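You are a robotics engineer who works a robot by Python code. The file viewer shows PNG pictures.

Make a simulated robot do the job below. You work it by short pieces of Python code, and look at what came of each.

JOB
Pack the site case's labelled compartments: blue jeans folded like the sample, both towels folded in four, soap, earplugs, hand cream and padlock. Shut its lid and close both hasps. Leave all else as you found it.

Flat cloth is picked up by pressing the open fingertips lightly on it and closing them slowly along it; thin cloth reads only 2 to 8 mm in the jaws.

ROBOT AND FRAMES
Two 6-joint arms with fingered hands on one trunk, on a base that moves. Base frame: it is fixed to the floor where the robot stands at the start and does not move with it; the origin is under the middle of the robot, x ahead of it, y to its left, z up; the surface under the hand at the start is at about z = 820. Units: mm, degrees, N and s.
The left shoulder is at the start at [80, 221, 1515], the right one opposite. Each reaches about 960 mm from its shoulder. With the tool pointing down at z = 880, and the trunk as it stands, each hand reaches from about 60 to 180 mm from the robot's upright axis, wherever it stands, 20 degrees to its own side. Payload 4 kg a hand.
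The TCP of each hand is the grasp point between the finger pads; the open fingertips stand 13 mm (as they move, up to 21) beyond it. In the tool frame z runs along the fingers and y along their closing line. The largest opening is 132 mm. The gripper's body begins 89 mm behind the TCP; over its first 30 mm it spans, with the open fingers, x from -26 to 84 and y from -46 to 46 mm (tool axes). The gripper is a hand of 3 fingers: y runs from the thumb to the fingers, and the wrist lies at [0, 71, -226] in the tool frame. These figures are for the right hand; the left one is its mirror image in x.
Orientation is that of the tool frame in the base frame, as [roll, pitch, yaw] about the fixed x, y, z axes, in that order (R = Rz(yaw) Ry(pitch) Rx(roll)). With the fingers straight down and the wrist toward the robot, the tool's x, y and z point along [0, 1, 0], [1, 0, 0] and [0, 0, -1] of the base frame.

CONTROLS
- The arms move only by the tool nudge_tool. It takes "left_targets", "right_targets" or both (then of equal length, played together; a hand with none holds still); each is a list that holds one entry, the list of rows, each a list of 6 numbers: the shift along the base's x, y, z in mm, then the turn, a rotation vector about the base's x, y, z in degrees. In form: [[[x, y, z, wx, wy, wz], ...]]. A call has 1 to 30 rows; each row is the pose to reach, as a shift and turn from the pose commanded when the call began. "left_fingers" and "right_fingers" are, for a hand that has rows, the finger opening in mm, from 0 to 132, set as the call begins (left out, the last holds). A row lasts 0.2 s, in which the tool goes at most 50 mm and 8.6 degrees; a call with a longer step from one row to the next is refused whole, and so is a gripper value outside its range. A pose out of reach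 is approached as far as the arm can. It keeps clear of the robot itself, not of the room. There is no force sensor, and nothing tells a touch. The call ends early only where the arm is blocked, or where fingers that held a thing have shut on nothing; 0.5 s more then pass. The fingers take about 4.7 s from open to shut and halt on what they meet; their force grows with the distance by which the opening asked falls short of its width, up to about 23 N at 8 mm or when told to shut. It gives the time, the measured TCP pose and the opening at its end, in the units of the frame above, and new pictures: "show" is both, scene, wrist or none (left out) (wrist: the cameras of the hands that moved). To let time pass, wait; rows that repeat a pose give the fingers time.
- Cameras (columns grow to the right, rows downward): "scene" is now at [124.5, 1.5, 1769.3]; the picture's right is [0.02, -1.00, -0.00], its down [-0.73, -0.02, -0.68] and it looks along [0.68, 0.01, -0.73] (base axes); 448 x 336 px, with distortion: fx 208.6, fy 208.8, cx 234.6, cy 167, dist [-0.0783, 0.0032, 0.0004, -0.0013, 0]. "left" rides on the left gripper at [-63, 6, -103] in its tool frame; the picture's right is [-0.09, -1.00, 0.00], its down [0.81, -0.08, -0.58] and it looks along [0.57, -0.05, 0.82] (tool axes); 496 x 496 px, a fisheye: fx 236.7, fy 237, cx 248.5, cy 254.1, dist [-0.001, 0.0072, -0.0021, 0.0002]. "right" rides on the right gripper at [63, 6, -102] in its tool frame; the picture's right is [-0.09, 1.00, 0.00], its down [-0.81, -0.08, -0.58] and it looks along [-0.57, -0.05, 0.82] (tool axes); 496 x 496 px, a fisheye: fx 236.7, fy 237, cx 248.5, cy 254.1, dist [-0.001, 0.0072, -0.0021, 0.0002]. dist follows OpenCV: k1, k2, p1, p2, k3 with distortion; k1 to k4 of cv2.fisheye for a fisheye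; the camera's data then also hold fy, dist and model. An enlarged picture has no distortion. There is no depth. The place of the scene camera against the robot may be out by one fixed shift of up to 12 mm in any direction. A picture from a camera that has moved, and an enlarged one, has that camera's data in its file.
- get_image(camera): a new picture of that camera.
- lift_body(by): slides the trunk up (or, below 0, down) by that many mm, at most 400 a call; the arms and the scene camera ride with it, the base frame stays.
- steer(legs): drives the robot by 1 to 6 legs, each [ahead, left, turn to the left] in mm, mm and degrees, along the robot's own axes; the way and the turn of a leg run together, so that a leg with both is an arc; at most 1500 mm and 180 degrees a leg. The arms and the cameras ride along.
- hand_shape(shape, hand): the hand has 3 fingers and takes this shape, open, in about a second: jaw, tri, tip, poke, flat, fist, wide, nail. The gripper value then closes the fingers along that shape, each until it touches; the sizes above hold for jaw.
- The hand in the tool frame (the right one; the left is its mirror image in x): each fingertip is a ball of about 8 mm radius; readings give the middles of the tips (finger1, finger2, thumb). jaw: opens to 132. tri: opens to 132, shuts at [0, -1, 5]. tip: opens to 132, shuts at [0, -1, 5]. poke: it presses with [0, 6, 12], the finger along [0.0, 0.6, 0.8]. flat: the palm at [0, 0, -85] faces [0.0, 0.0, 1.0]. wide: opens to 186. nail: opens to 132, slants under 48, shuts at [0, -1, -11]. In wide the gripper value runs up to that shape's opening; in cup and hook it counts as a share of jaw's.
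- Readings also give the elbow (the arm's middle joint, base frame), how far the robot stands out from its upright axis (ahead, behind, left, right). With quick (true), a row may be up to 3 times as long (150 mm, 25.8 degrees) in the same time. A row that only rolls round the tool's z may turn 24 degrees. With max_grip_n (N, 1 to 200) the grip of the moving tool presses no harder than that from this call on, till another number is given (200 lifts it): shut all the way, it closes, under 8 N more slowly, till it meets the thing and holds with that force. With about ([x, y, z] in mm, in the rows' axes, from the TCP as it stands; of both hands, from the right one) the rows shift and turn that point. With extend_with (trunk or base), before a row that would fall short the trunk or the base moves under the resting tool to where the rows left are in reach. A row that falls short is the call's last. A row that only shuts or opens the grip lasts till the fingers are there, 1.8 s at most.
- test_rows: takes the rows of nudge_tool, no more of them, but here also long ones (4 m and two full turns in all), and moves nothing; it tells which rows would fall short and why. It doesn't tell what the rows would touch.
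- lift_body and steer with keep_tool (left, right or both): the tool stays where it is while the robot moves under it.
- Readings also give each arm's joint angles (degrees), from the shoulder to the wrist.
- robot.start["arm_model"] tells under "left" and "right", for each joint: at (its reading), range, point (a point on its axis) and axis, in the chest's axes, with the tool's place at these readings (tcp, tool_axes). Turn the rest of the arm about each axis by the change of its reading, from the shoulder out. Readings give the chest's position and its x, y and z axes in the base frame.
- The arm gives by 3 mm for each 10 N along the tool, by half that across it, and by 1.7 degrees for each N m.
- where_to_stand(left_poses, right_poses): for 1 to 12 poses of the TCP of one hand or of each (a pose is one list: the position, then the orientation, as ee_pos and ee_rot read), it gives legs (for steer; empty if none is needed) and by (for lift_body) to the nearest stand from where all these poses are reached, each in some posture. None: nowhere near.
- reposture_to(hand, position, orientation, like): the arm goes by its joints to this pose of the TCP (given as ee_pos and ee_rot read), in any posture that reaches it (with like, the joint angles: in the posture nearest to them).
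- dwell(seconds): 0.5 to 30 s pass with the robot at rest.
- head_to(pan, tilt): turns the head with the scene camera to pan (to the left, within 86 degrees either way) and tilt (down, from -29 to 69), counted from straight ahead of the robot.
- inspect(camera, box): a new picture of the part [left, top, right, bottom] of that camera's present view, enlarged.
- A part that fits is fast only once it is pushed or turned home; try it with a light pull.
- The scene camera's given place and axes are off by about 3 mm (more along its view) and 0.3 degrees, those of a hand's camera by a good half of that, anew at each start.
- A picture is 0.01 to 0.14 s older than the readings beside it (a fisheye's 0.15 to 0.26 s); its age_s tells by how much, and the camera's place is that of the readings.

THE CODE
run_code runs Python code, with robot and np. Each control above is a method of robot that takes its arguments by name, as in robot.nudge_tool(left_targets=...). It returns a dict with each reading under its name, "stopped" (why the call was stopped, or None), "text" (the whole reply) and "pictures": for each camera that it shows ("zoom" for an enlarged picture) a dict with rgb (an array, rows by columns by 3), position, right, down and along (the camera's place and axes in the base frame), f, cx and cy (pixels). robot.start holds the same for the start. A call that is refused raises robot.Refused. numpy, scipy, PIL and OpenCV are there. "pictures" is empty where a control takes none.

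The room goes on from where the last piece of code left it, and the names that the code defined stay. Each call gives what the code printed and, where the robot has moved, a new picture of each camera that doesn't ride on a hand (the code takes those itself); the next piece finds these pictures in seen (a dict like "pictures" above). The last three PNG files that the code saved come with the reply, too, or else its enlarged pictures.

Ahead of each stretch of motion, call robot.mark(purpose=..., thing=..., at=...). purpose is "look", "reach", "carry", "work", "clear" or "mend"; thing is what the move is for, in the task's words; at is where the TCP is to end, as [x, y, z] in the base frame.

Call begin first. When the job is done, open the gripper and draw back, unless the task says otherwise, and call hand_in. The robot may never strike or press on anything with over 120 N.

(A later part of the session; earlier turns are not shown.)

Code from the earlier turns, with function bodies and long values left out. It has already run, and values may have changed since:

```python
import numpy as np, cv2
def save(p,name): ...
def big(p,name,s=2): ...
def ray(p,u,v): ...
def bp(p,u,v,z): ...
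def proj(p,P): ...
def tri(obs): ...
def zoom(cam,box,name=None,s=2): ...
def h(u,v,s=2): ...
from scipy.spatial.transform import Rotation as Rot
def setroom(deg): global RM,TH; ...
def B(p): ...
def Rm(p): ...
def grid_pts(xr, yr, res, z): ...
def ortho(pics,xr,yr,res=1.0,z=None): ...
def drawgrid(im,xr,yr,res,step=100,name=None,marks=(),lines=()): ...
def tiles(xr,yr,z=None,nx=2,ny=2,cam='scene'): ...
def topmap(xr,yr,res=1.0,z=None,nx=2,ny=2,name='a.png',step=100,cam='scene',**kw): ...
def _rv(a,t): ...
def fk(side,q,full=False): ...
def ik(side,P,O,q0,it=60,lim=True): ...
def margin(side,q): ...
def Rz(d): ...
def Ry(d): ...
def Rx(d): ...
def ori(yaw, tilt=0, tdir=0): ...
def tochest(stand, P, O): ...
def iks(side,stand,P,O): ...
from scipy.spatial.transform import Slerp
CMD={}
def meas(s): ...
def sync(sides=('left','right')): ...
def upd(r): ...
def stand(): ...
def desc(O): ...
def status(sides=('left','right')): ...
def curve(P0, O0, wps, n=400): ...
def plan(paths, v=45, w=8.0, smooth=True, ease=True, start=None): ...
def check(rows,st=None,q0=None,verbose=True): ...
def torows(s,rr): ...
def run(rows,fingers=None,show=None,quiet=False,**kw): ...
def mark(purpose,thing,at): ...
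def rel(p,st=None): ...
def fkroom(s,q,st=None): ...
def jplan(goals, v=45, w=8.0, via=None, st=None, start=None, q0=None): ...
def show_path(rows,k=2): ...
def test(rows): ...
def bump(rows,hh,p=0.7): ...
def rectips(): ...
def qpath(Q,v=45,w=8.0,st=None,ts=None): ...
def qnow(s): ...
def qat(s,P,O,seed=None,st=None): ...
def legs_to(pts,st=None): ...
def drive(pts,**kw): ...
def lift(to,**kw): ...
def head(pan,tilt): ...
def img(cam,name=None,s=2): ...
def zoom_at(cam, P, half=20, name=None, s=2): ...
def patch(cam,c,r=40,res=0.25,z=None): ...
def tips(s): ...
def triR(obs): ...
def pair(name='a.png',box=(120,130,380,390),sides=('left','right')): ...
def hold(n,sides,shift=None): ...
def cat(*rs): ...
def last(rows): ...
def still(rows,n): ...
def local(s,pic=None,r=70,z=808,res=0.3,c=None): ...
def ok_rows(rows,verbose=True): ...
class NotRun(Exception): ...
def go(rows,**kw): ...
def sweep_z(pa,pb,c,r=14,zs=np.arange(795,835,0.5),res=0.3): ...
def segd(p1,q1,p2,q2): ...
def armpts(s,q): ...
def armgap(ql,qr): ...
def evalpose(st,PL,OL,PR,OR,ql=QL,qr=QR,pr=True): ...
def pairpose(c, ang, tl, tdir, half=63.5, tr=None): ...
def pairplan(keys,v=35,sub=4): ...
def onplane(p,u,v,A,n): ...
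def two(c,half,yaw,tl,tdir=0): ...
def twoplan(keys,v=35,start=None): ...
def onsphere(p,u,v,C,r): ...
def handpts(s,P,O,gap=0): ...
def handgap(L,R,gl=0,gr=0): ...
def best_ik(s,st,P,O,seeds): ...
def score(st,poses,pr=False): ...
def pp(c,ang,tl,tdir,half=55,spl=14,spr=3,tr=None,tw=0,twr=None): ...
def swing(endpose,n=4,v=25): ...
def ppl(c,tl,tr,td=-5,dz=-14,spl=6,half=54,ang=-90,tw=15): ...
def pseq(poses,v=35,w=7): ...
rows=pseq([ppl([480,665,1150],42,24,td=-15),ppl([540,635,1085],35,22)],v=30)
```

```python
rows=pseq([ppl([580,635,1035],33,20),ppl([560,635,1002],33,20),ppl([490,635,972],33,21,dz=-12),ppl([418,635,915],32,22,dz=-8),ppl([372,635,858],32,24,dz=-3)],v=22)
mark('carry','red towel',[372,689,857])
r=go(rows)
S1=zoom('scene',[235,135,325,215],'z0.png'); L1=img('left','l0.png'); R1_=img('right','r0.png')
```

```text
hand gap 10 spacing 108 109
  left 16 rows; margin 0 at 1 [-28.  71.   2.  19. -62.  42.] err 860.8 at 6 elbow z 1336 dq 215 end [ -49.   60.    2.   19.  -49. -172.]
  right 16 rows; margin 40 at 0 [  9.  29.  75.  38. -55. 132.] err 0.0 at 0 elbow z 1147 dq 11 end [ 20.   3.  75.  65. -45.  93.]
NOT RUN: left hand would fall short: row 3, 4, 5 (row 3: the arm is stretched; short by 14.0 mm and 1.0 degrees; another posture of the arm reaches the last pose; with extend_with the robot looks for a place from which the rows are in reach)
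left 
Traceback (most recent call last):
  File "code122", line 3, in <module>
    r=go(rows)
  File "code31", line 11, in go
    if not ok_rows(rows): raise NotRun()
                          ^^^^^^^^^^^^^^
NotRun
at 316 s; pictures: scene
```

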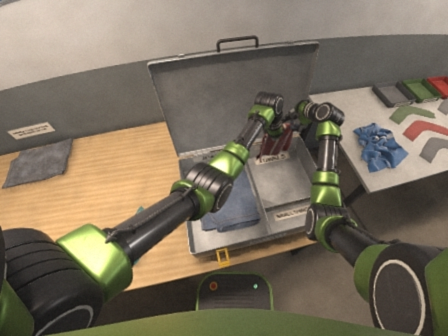

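```python
poses=[ppl([578,635,1032],35,20),ppl([560,635,1002],35,20),ppl([490,635,972],34,21,dz=-12),ppl([418,635,915],33,22,dz=-8),ppl([372,635,858],32,24,dz=-3)]
print(score(tuple(stand()[:3])+(1474,),poses+[ppl([352,635,820],30,24,dz=0)],True))
mark('carry','red towel',[372,689,857])
lift(1474)
rows=pseq(poses,v=22)
r=go(rows)
S1=zoom('scene',[235,135,325,215],'z0.png'); L1=img('left','l0.png'); R1_=img('right','r0.png')
```

```text
[ 578.  689. 1025.] [-29.  59.  26.  16. -78.  47.] [  8.  33.  71.  36. -55. 134.] gap 133
[560. 689. 995.] [-30.  55.  29.  16. -76.  48.] [  9.  29.  72.  38. -54. 131.] gap 133
[490. 689. 966.] [-34.  41.  50.  16. -83.  54.] [ 12.  18.  84.  41. -55. 128.] gap 131
[418. 689. 911.] [-39.  32.  56.  16. -80.  59.] [ 16.   7.  89.  48. -53. 118.] gap 130
[372. 689. 856.] [-43.  29.  52.  17. -72.  60.] [ 20.   1.  85.  58. -49. 103.] gap 128
[352. 689. 820.] [-44.  31.  44.  19. -67.  59.] [ 22.  -0.  79.  64. -48.  94.] gap 127
(24.23698102435564, np.float64(126.65122409840076))
t 316.9 stand [-120.3 1005.   -14.  1474.2] stopped None
  left [ 540.7  691.7 1033.1] yaw 18 tilt 36 dir -16 gap 0.0 off [0. 0. 0.] q [-31.  46.  52.  16. -90.  53.]
  right [ 540.1  582.6 1047.8] yaw -163 tilt 22 dir 3 gap 0.0 off [0. 0. 0.] q [  9.  25.  86.  36. -60. 136.]
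hand gap 10 spacing 108 109
  left 15 rows; margin 24 at 1 [-29.  59.  26.  16. -77.  47.] err 0.0 at 3 elbow z 1167 dq 18 end [-43.  29.  52.  17. -72.  60.]
  right 15 rows; margin 38 at 0 [  8.  31.  75.  36. -56. 134.] err 0.0 at 0 elbow z 1100 dq 11 end [ 20.   1.  85.  58. -49. 103.]
t 320.6 stand [-120.3 1005.   -14.  1474.3] stopped None
  left [371.5 690.2 856. ] yaw 18 tilt 33 dir -15 gap 0.0 off [-0.5  1.2 -0.5] q [-43.  28.  55.  16. -73.  61.]
  right [371.7 582.1 858.8] yaw -164 tilt 24 dir 3 gap 0.0 off [-0.3  1.1 -0.7] q [ 20.  -0.  86.  58. -49. 103.]
at 321 s; pictures: scene, z0.png, l0.png, r0.png
```

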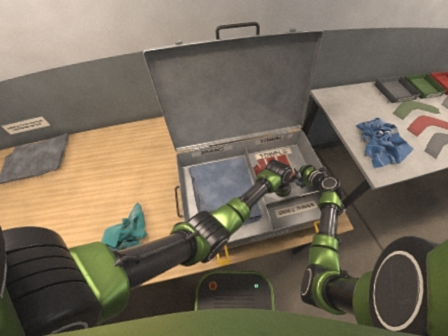

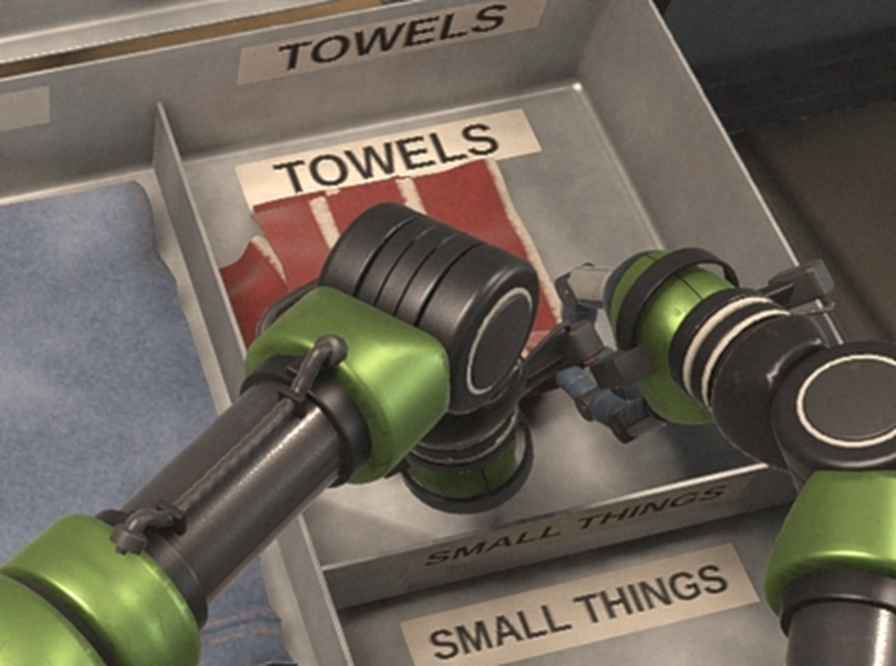

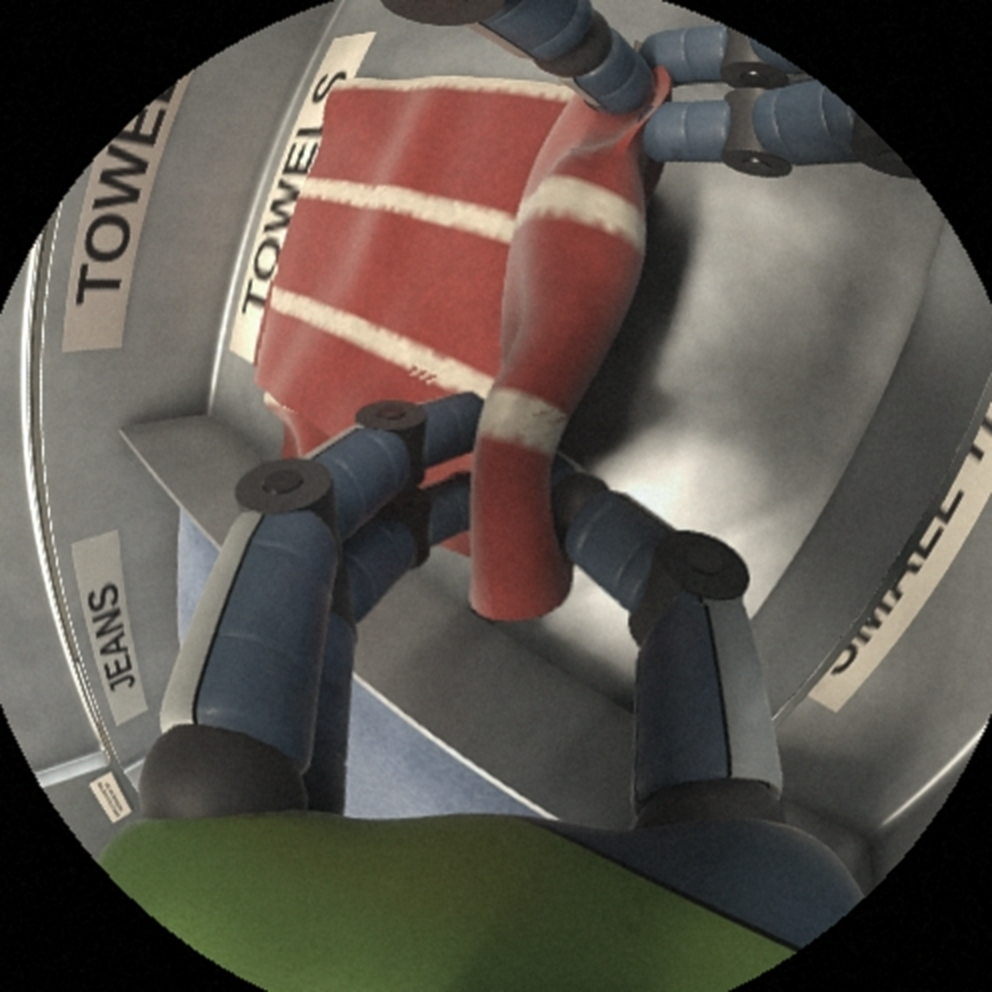

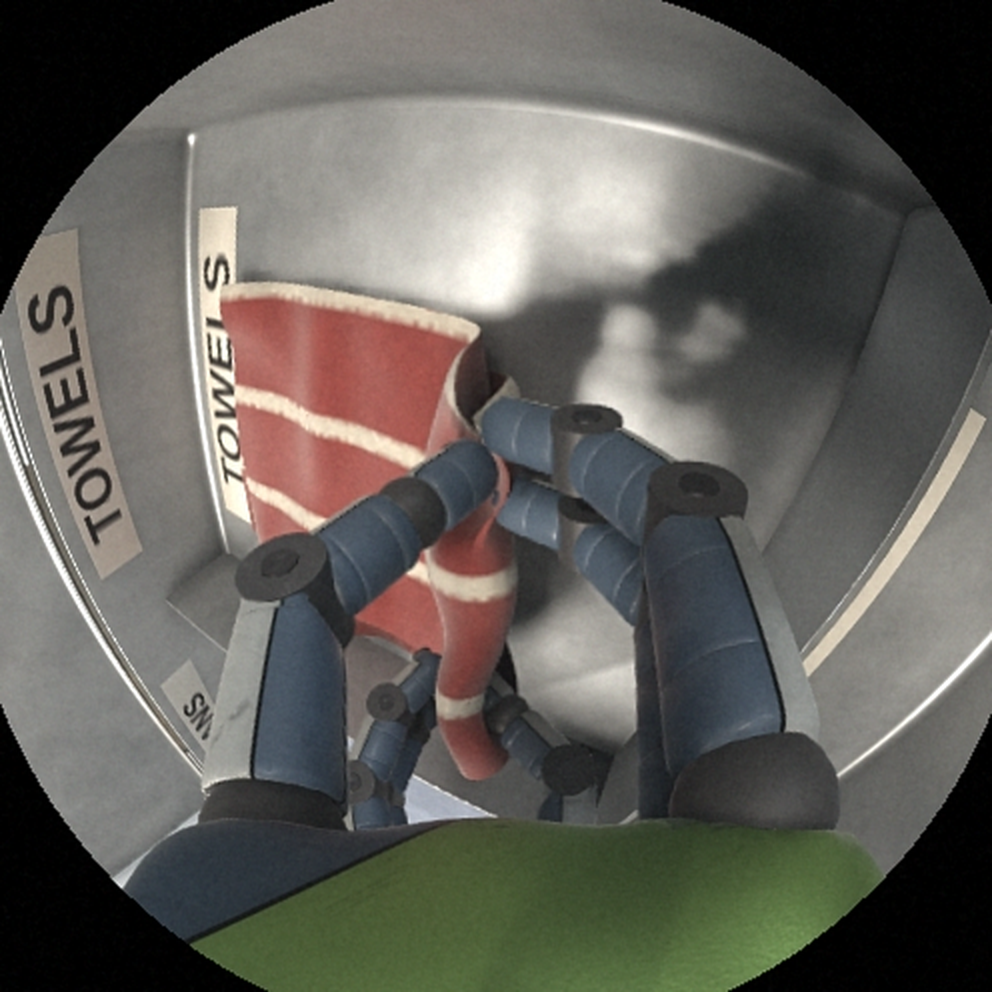

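```python
S1=zoom('scene',[250,148,280,176],'z0.png'); ZL=zoom('left',[110,150,200,245],'l1.png')
topmap([300,620],[480,800],res=0.4,z=808,nx=1,ny=1,name='a.png',step=50);
```

```text
at 321 s; pictures: z0.png, l1.png, a.png
```

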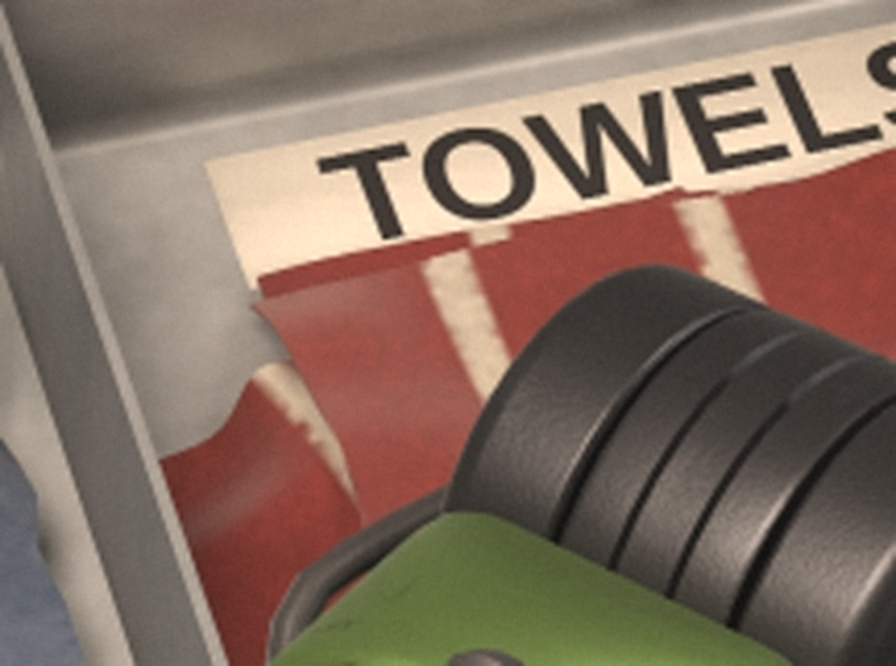

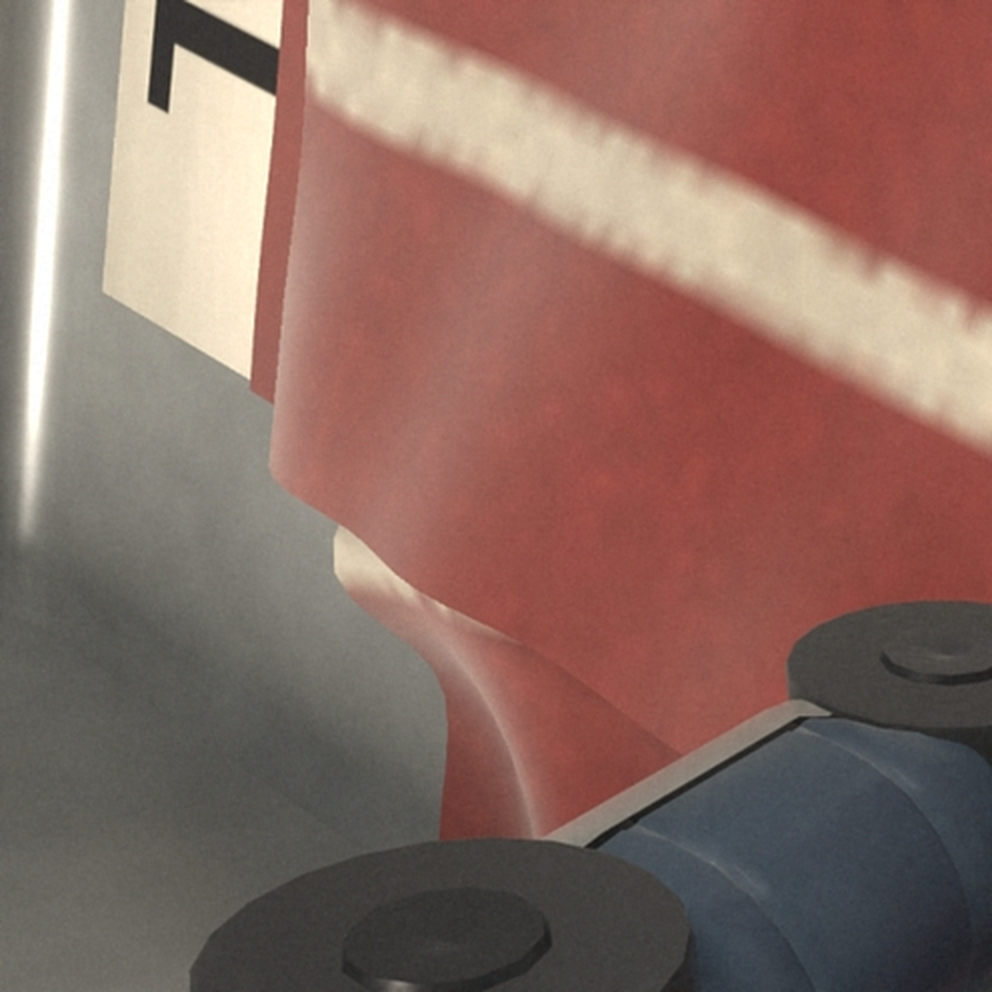

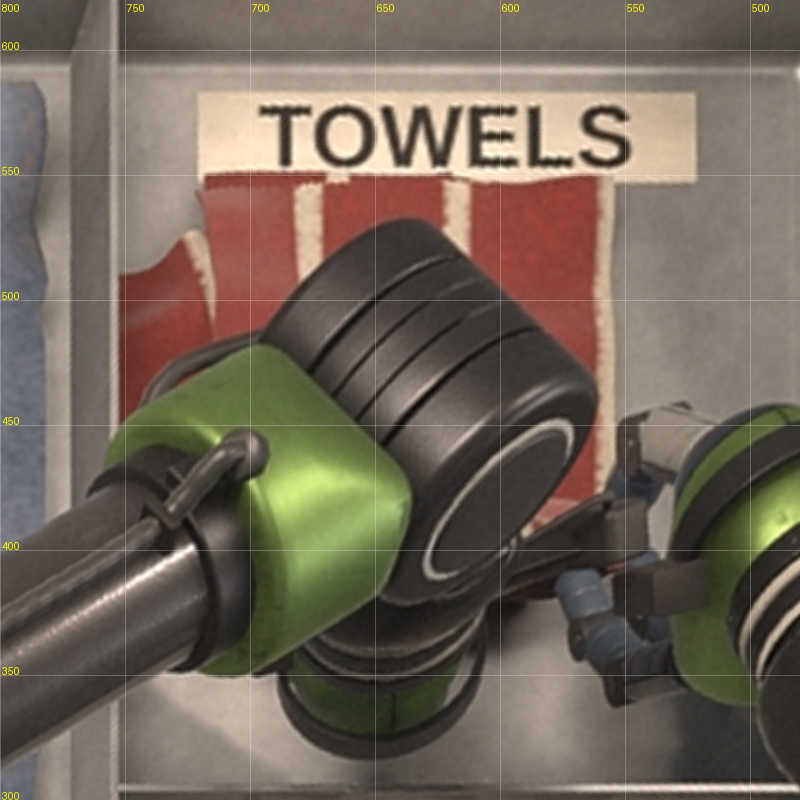

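```python
PRh=np.array([480,600,1125.]); ORh=ori(-163,22,-15)
PLh=PRh+Rz(-15)@np.array([-57,30,-89.]); OLh=ori(65,63,-25)
mid=ppl([440,635,985],36,22,dz=-30)
u0=mid[0][0]-mid[1][0]; u1=PLh-PRh
um=u0/np.linalg.norm(u0)+u1/np.linalg.norm(u1); um=um/np.linalg.norm(um)*108
PRm=np.array([470,592,1075.]); OLm=Slerp([0,1],Rot.from_matrix([mid[0][1],OLh]))(0.5).as_matrix()
rows=pseq([mid,((PRm+um,OLm),(PRm,ori(-163,22,-5))),((PLh,OLh),(PRh,ORh))],v=35)
print(ok_rows(rows))
OL3=ori(35,63,-55); print(score(stand(),[((PLh,OLh),(PRh,ORh)),((PLh+[0,10,0],OL3),(PRh,ORh))],True))
```

```text
hand gap 11 spacing 108 113
  left 14 rows; margin 29 at 4 [-38.  32.  66.  14. -86.  60.] err 0.0 at 13 elbow z 1127 dq 8 end [-42.  17.  81.  22. -31.  85.]
  right 14 rows; margin 30 at 13 [  8.  21. 106.  27. -73. 142.] err 0.0 at 0 elbow z 1102 dq 7 end [  8.  21. 106.  27. -73. 142.]
True
[ 433.  644. 1036.] [-42.  17.  81.  22. -31.  85.] [  8.  21. 106.  27. -73. 142.] gap 179
[ 433.  654. 1036.] [-29.  19.  78.  62. -61.  39.] [  8.  21. 106.  27. -73. 142.] gap 198
(30.127662304257512, np.float64(179.35908675128167))
at 321 s; pictures: scene
```

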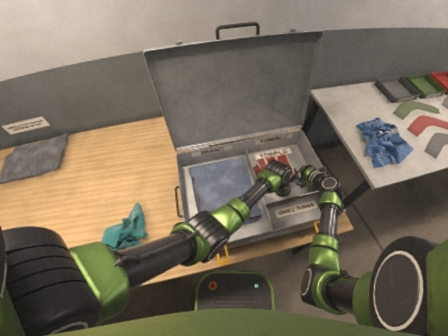

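```python
def cap(rows,d=109):
    L=[]
    for (pl,ol),(pr,orr) in zip(rows['left'],rows['right']):
        u=pl-pr; n=np.linalg.norm(u); L.append((pr+u*min(1,d/n),ol))
    return {'left':L,'right':rows['right']}
mark('mend','red towel',PLh)
r=go(cap(rows))
La=zoom('left',[150,100,350,340],'l0.png')
r=run(hold(1,['left']),fingers={'left':62})
Lb=zoom('left',[150,100,350,340],'l1.png'); S1=zoom('scene',[235,115,315,185],'z0.png')
```

```text
left 14 rows; margin 30 at 4 [-38.  33.  65.  14. -85.  60.] err 0.0 at 13 elbow z 1128 dq 8 end [-42.  17.  81.  22. -31.  85.]
  right 14 rows; margin 30 at 13 [  8.  21. 106.  27. -73. 142.] err 0.0 at 0 elbow z 1102 dq 7 end [  8.  21. 106.  27. -73. 142.]
t 324.2 stand [-120.3 1005.   -14.  1474.3] stopped None
  left [ 432.7  644.1 1036.8] yaw 65 tilt 63 dir -25 gap 0.0 off [-0.4  0.7  0.1] q [-43.  16.  83.  21. -31.  86.]
  right [ 479.8  600.2 1124. ] yaw -161 tilt 22 dir -15 gap 0.0 off [-0.2  0.2 -1. ] q [  8.  20. 108.  26. -73. 143.]
t 326.0 stand [-120.3 1005.   -14.  1474.3] stopped None
  left [ 432.6  644.2 1036.7] yaw 65 tilt 63 dir -25 gap 62.0 off [-0.4  0.8  0. ] q [-43.  16.  83.  21. -31.  86.]
at 327 s; pictures: scene, l0.png, l1.png, z0.png
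```

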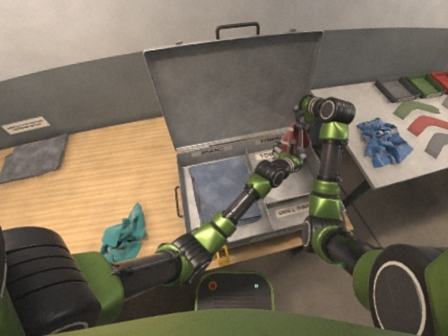

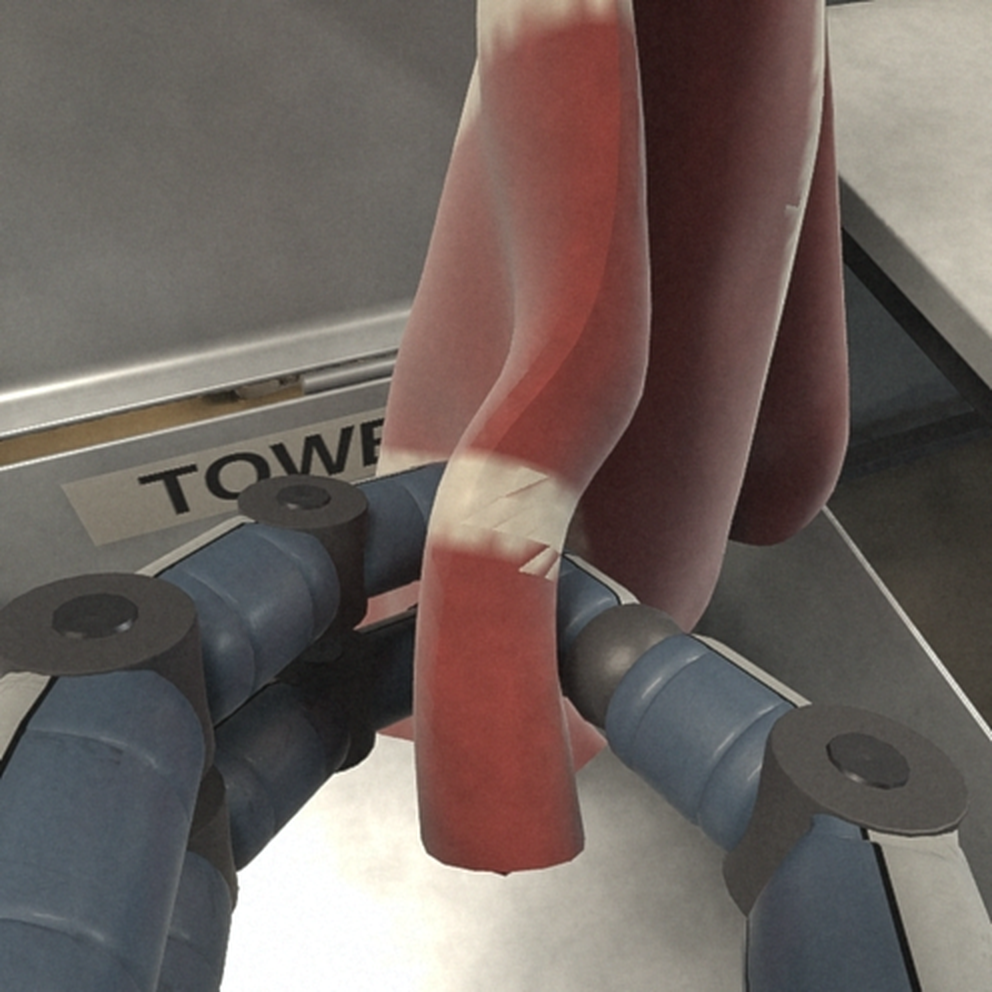

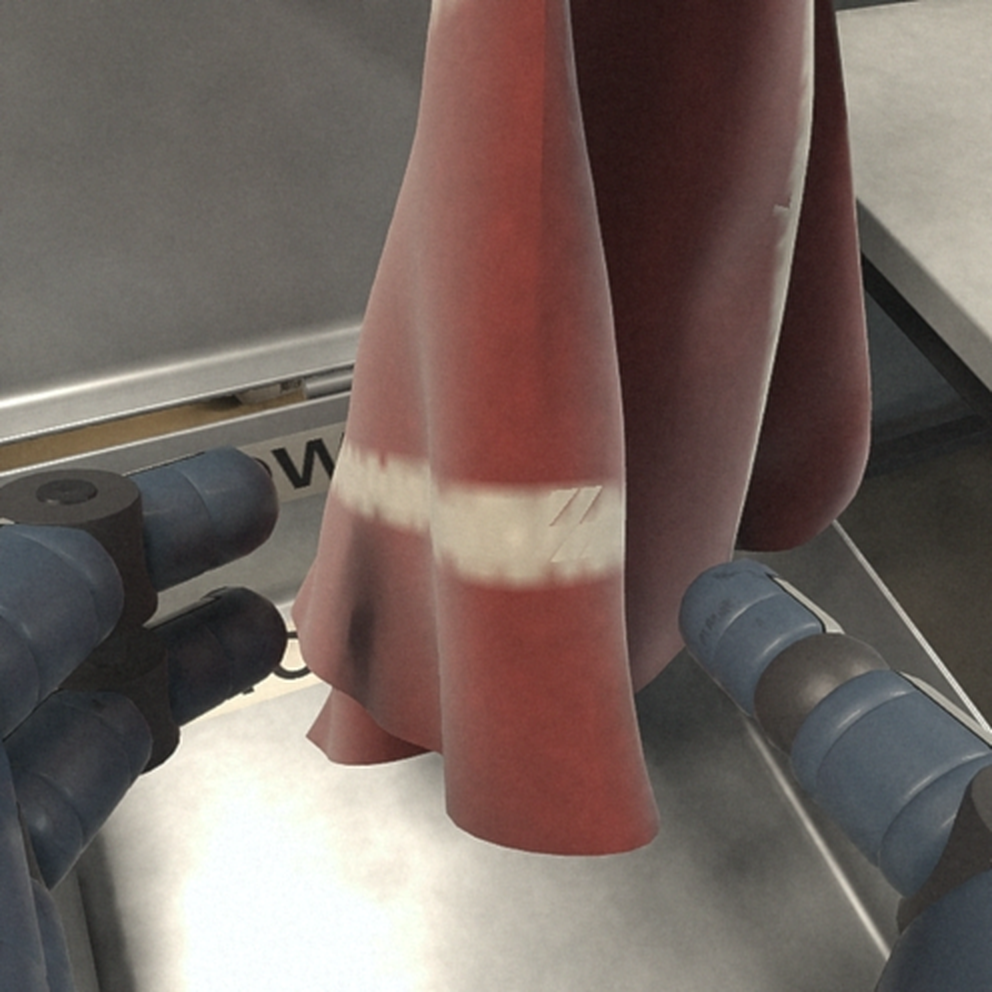

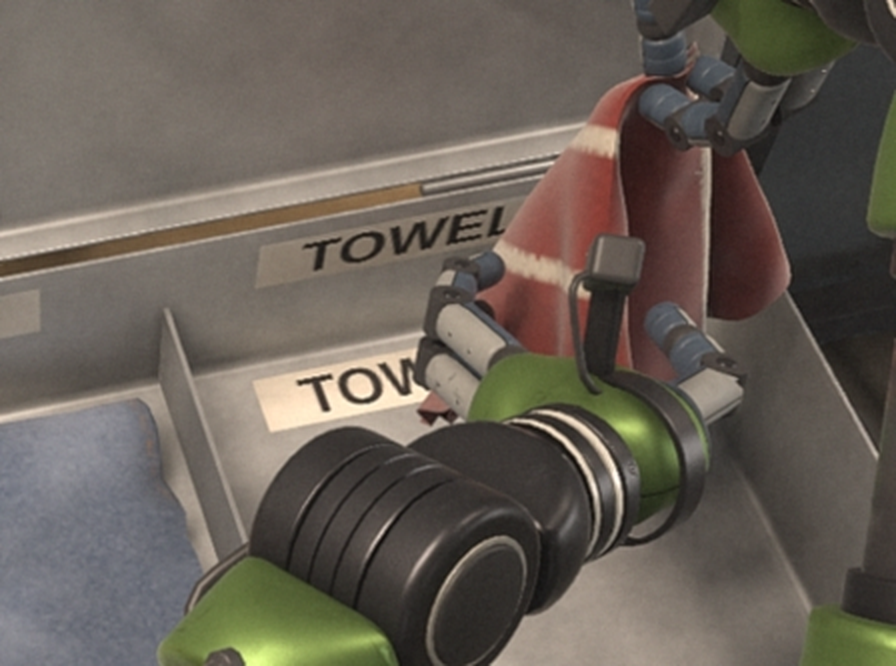

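```python
C=tips('right').mean(0); PL,OL=meas('left'); print(C.round(),tips('left').round())
def sph(p,uv,r): return onsphere(p,*h(*uv),C,r)[0][1]
hem=[((293,605),183),((305,665),165),((380,722),148),((440,752),140),((448,812),136),((490,843),134),((560,855),133),((620,852),133),((657,832),135)]
for uv,r_ in hem:
    P=sph(Lb,uv,r_); print(uv,P,(OL.T@(P-PL)).round())
print('stripe')
for uv,r_ in [((338,495),135),((385,520),115),((428,535),103),((440,565),98),((475,582),96),((530,588),95),((572,583),95),((620,575),96)]:
    P=sph(Lb,uv,r_); print(uv,P,(OL.T@(P-PL)).round())
for a,b in [((497,270),(338,495)),((575,297),(432,545))]:
    P,e=triR([(S1,*h(*a)),(Lb,*h(*b))]); print(P.round(),e,np.linalg.norm(P-C))
```

```text
[ 481.  599. 1120.] [[ 457.  676. 1045.]
 [ 448.  680. 1024.]
 [ 419.  607. 1035.]]
(293, 605) [500. 666. 950.] [54. 48. 86.]
(305, 665) [471. 669. 970.] [49. 39. 52.]
(380, 722) [443. 659. 990.] [40. 18. 24.]
(440, 752) [ 428.  652. 1001.] [35.  5.  9.]
(448, 812) [ 413.  657. 1017.] [ 28.   3. -12.]
(490, 843) [ 404.  654. 1024.] [ 25.  -3. -21.]
(560, 855) [ 399.  646. 1026.] [ 24. -12. -23.]
(620, 852) [ 396.  637. 1024.] [ 25. -22. -21.]
(657, 832) [ 398.  628. 1017.] [ 29. -29. -13.]
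stripe
(338, 495) [495. 651. 996.] [12. 32. 66.]
(385, 520) [ 471.  648. 1016.] [ 3. 20. 39.]
(428, 535) [ 453.  646. 1032.] [-4. 10. 18.]
(440, 565) [ 436.  650. 1049.] [-11.   7.  -5.]
(475, 582) [ 425.  651. 1061.] [-17.   3. -20.]
(530, 588) [ 423.  644. 1059.] [-16.  -4. -18.]
(572, 583) [ 427.  635. 1050.] [-11. -11.  -7.]
(620, 575) [ 430.  624. 1042.] [ -8. -19.   3.]
[ 477.  655. 1018.] [0.2, 0.2] 115.52888092427746
[ 407.  663. 1092.] [2.6, 2.6] 101.01569656385807
at 327 s; pictures: none, as the robot has not moved
```

```python
PLc,OLc=CMD['left']
On=OLc@Rot.from_euler('x',32,degrees=True).as_matrix(); Pn=PLc+OLc@np.array([2,-4,-6.])
rows=plan({'left':[(Pn,On)]},v=20,w=7)
mark('mend','red towel',Pn)
r=go(rows)
Lc=zoom('left',[150,100,350,340],'l0.png')
```

```text
left 5 rows; margin 58 at 4 [-29.  19.  73.  79. -57.  34.] err 0.0 at 4 elbow z 1124 dq 17 end [-29.  19.  73.  79. -57.  34.]
t 328.7 stand [-120.3 1005.   -14.  1474.3] stopped None
  left [ 425.9  643.1 1037.2] yaw 36 tilt 67 dir -60 gap 62.0 off [ 0.2  0.7 -0.4] q [-29.  18.  76.  78. -57.  35.]
at 329 s; pictures: scene, l0.png
```

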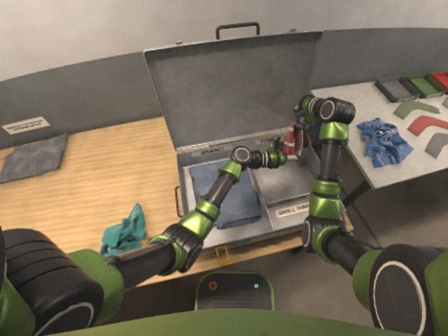

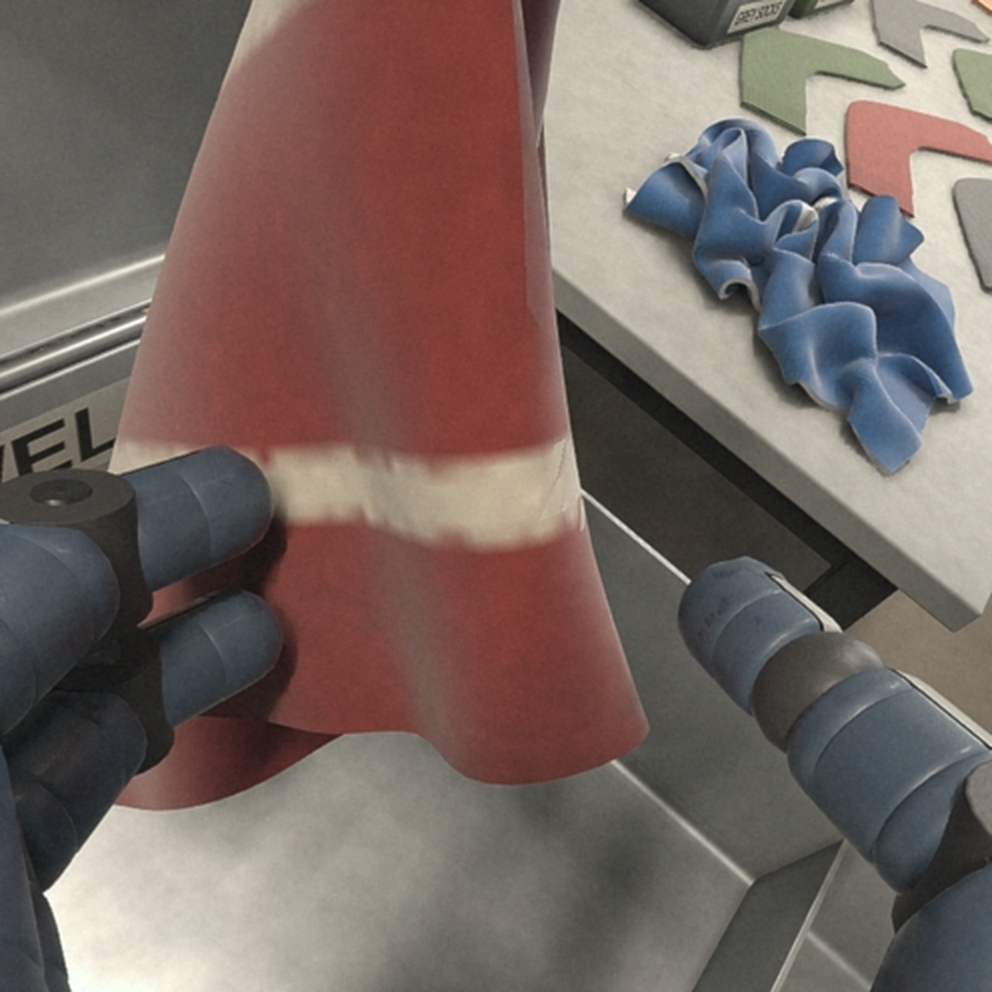

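```python
rows=still(hold(4,['left'],{'left':On[:,1]*4}),6)
r=run(rows,fingers={'left':0})
Ld=zoom('left',[150,100,350,340],'l0.png'); S1=zoom('scene',[255,115,325,175],'z0.png')
```

```text
t 331.4 stand [-120.3 1005.   -14.  1474.3] stopped None
  left [ 428.7  644.9 1036.2] yaw 36 tilt 67 dir -60 gap 0.0 off [-0.2  0.2 -0.5] q [-28.  18.  75.  78. -57.  34.]
at 332 s; pictures: scene, l0.png, z0.png
```

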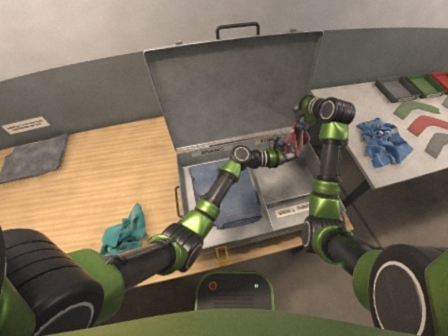

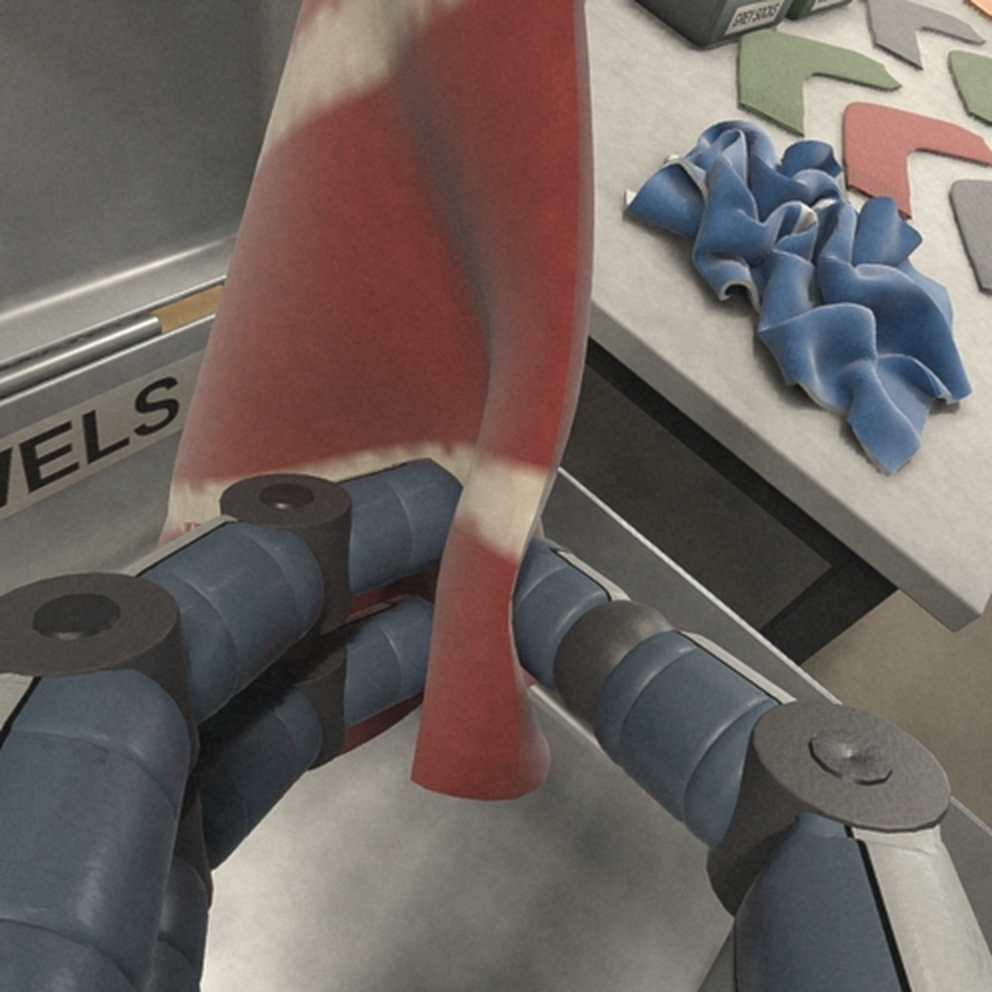

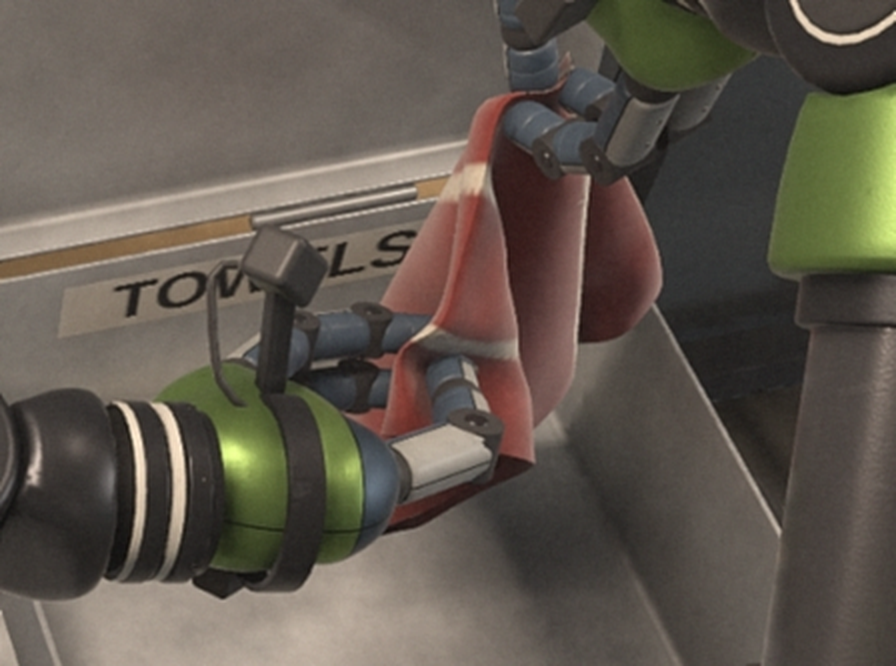

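```python
mark('carry','red towel',[520,686,1070])
rows=cap(swing(ppl([520,632,1075],35,21,dz=-6)),108.5)
gp=[round(handgap(a,b)) for a,b in zip(rows['left'],rows['right'])]; print(gp)
r=go(rows)
S1=zoom('scene',[248,112,308,167],'z0.png'); ZL=img('left','l1.png'); ZR=img('right','r1.png')
```

```text
[60, 60, 60, 61, 57, 50, 41, 32, 22, 13]
  left 10 rows; margin 20 at 9 [-32.  46.  58.  16. -95.  56.] err 0.0 at 0 elbow z 1136 dq 8 end [-32.  46.  58.  16. -95.  56.]
  right 10 rows; margin 30 at 0 [  8.  21. 104.  28. -72. 142.] err 0.0 at 0 elbow z 1139 dq 3 end [ 11.  25.  90.  35. -65. 138.]
t 335.1 stand [-120.3 1005.   -14.  1474.3] stopped None
  left [ 519.5  686.3 1071.8] yaw 19 tilt 36 dir -15 gap 0.0 off [-0.5  0.3 -0.2] q [-33.  45.  61.  15. -96.  57.]
  right [ 519.4  578.9 1076.8] yaw -164 tilt 21 dir 3 gap 0.0 off [-0.6  0.9 -1.2] q [ 11.  24.  92.  35. -65. 139.]
at 336 s; pictures: scene, z0.png, l1.png, r1.png
```

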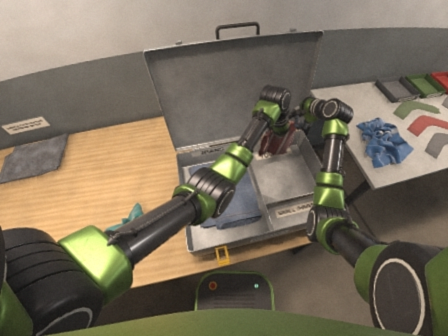

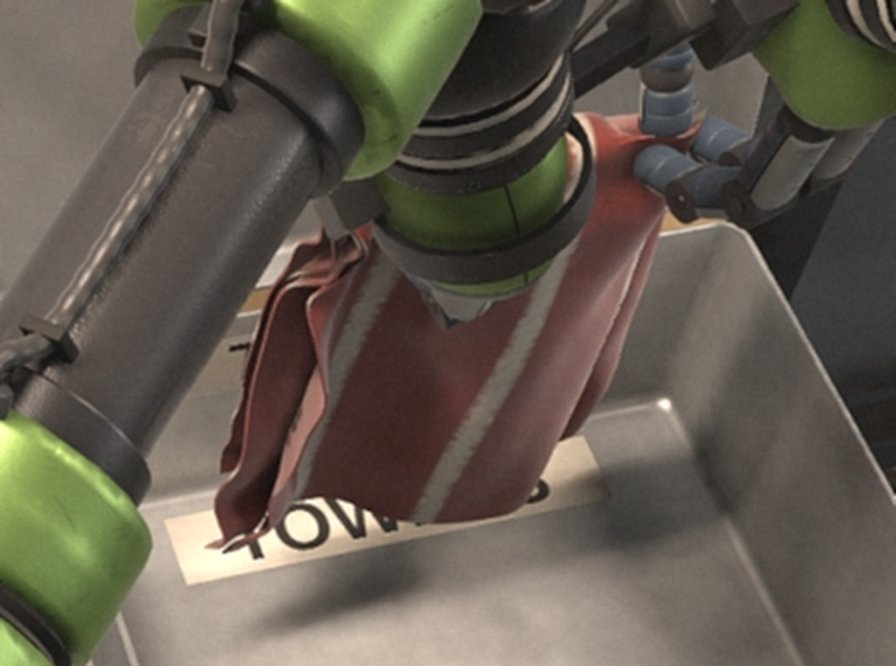

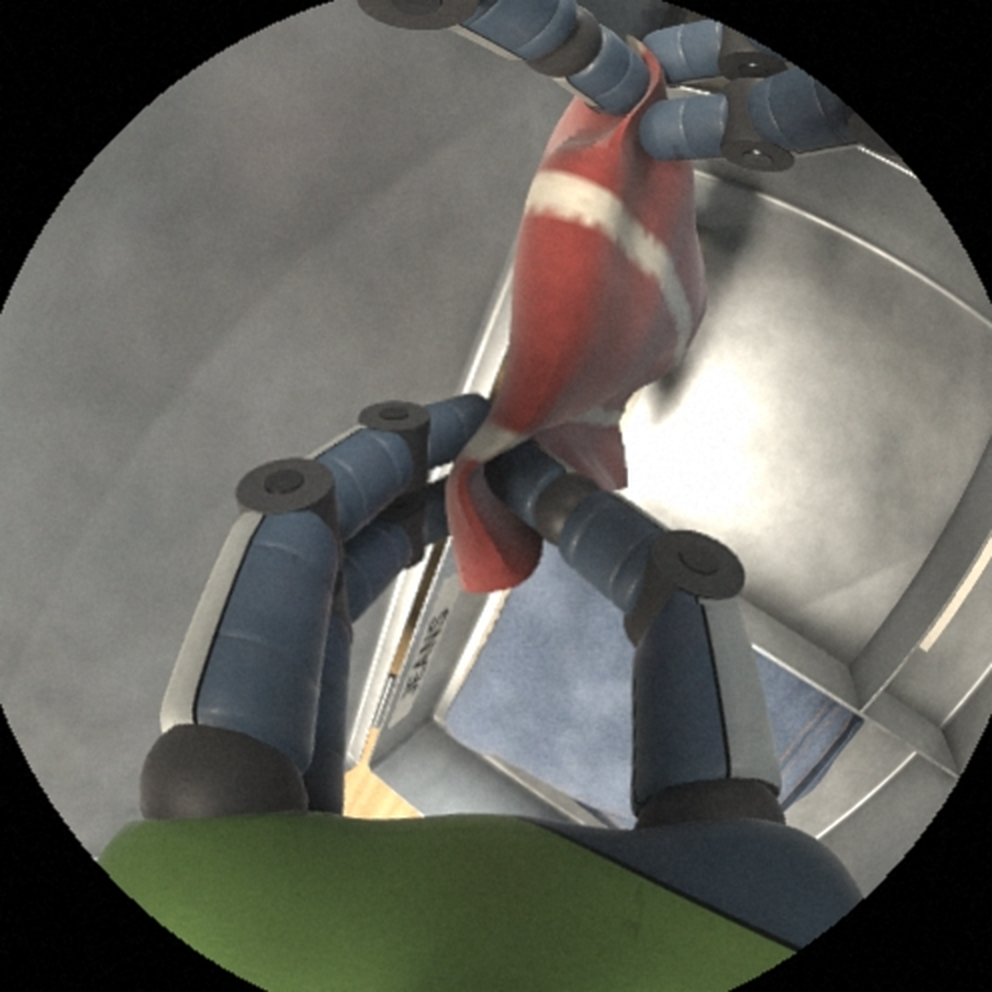

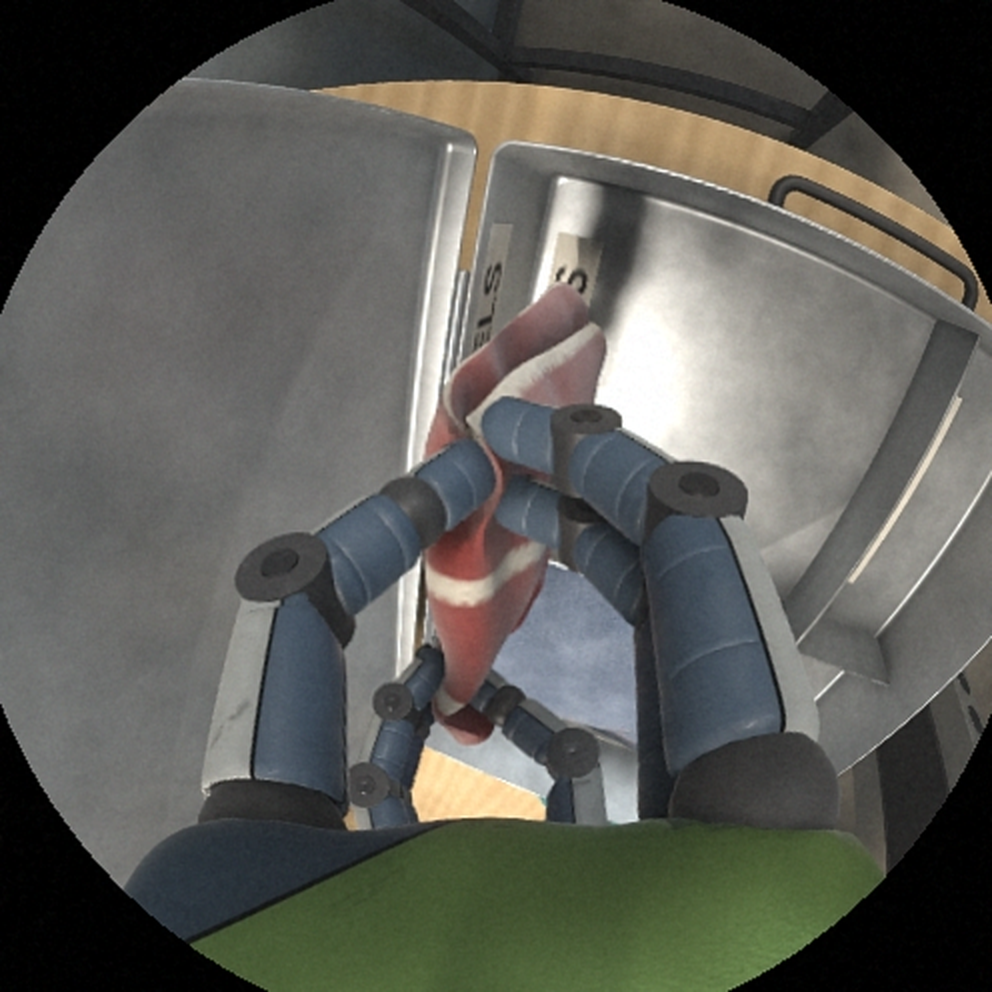

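```python
poses=[ppl([578,636,1035],35,20,dz=-6),ppl([560,635,1005],35,20,dz=-6),ppl([490,633,975],34,21,dz=-5),ppl([415,631,917],33,22,dz=-4),ppl([365,630,856],32,24,dz=0)]
mark('carry','red towel',[365,684,856])
rows=cap(pseq(poses,v=24),108.5)
r=go(rows)
topmap([300,620],[480,800],res=0.4,z=808,nx=1,ny=1,name='a.png',step=50); L1=img('left','l0.png'); R1_=img('right','r0.png')
```

```text
hand gap 10 spacing 108 108
  left 15 rows; margin 25 at 0 [-30.  51.  47.  16. -90.  52.] err 0.0 at 5 elbow z 1168 dq 14 end [-43.  30.  52.  17. -72.  61.]
  right 15 rows; margin 35 at 0 [  9.  30.  81.  35. -61. 137.] err 0.0 at 0 elbow z 1100 dq 11 end [ 21.   0.  85.  59. -50. 101.]
t 340.1 stand [-120.3 1005.   -14.  1474.3] stopped None
  left [364.4 684.7 855.5] yaw 18 tilt 33 dir -16 gap 0.0 off [-0.6  0.7 -0.5] q [-44.  28.  54.  16. -73.  62.]
  right [364.4 576.6 855.3] yaw -163 tilt 24 dir 3 gap 0.0 off [-0.6  0.6 -0.7] q [ 21.  -1.  86.  59. -50. 102.]
at 340 s; pictures: scene, a.png, l0.png, r0.png
```

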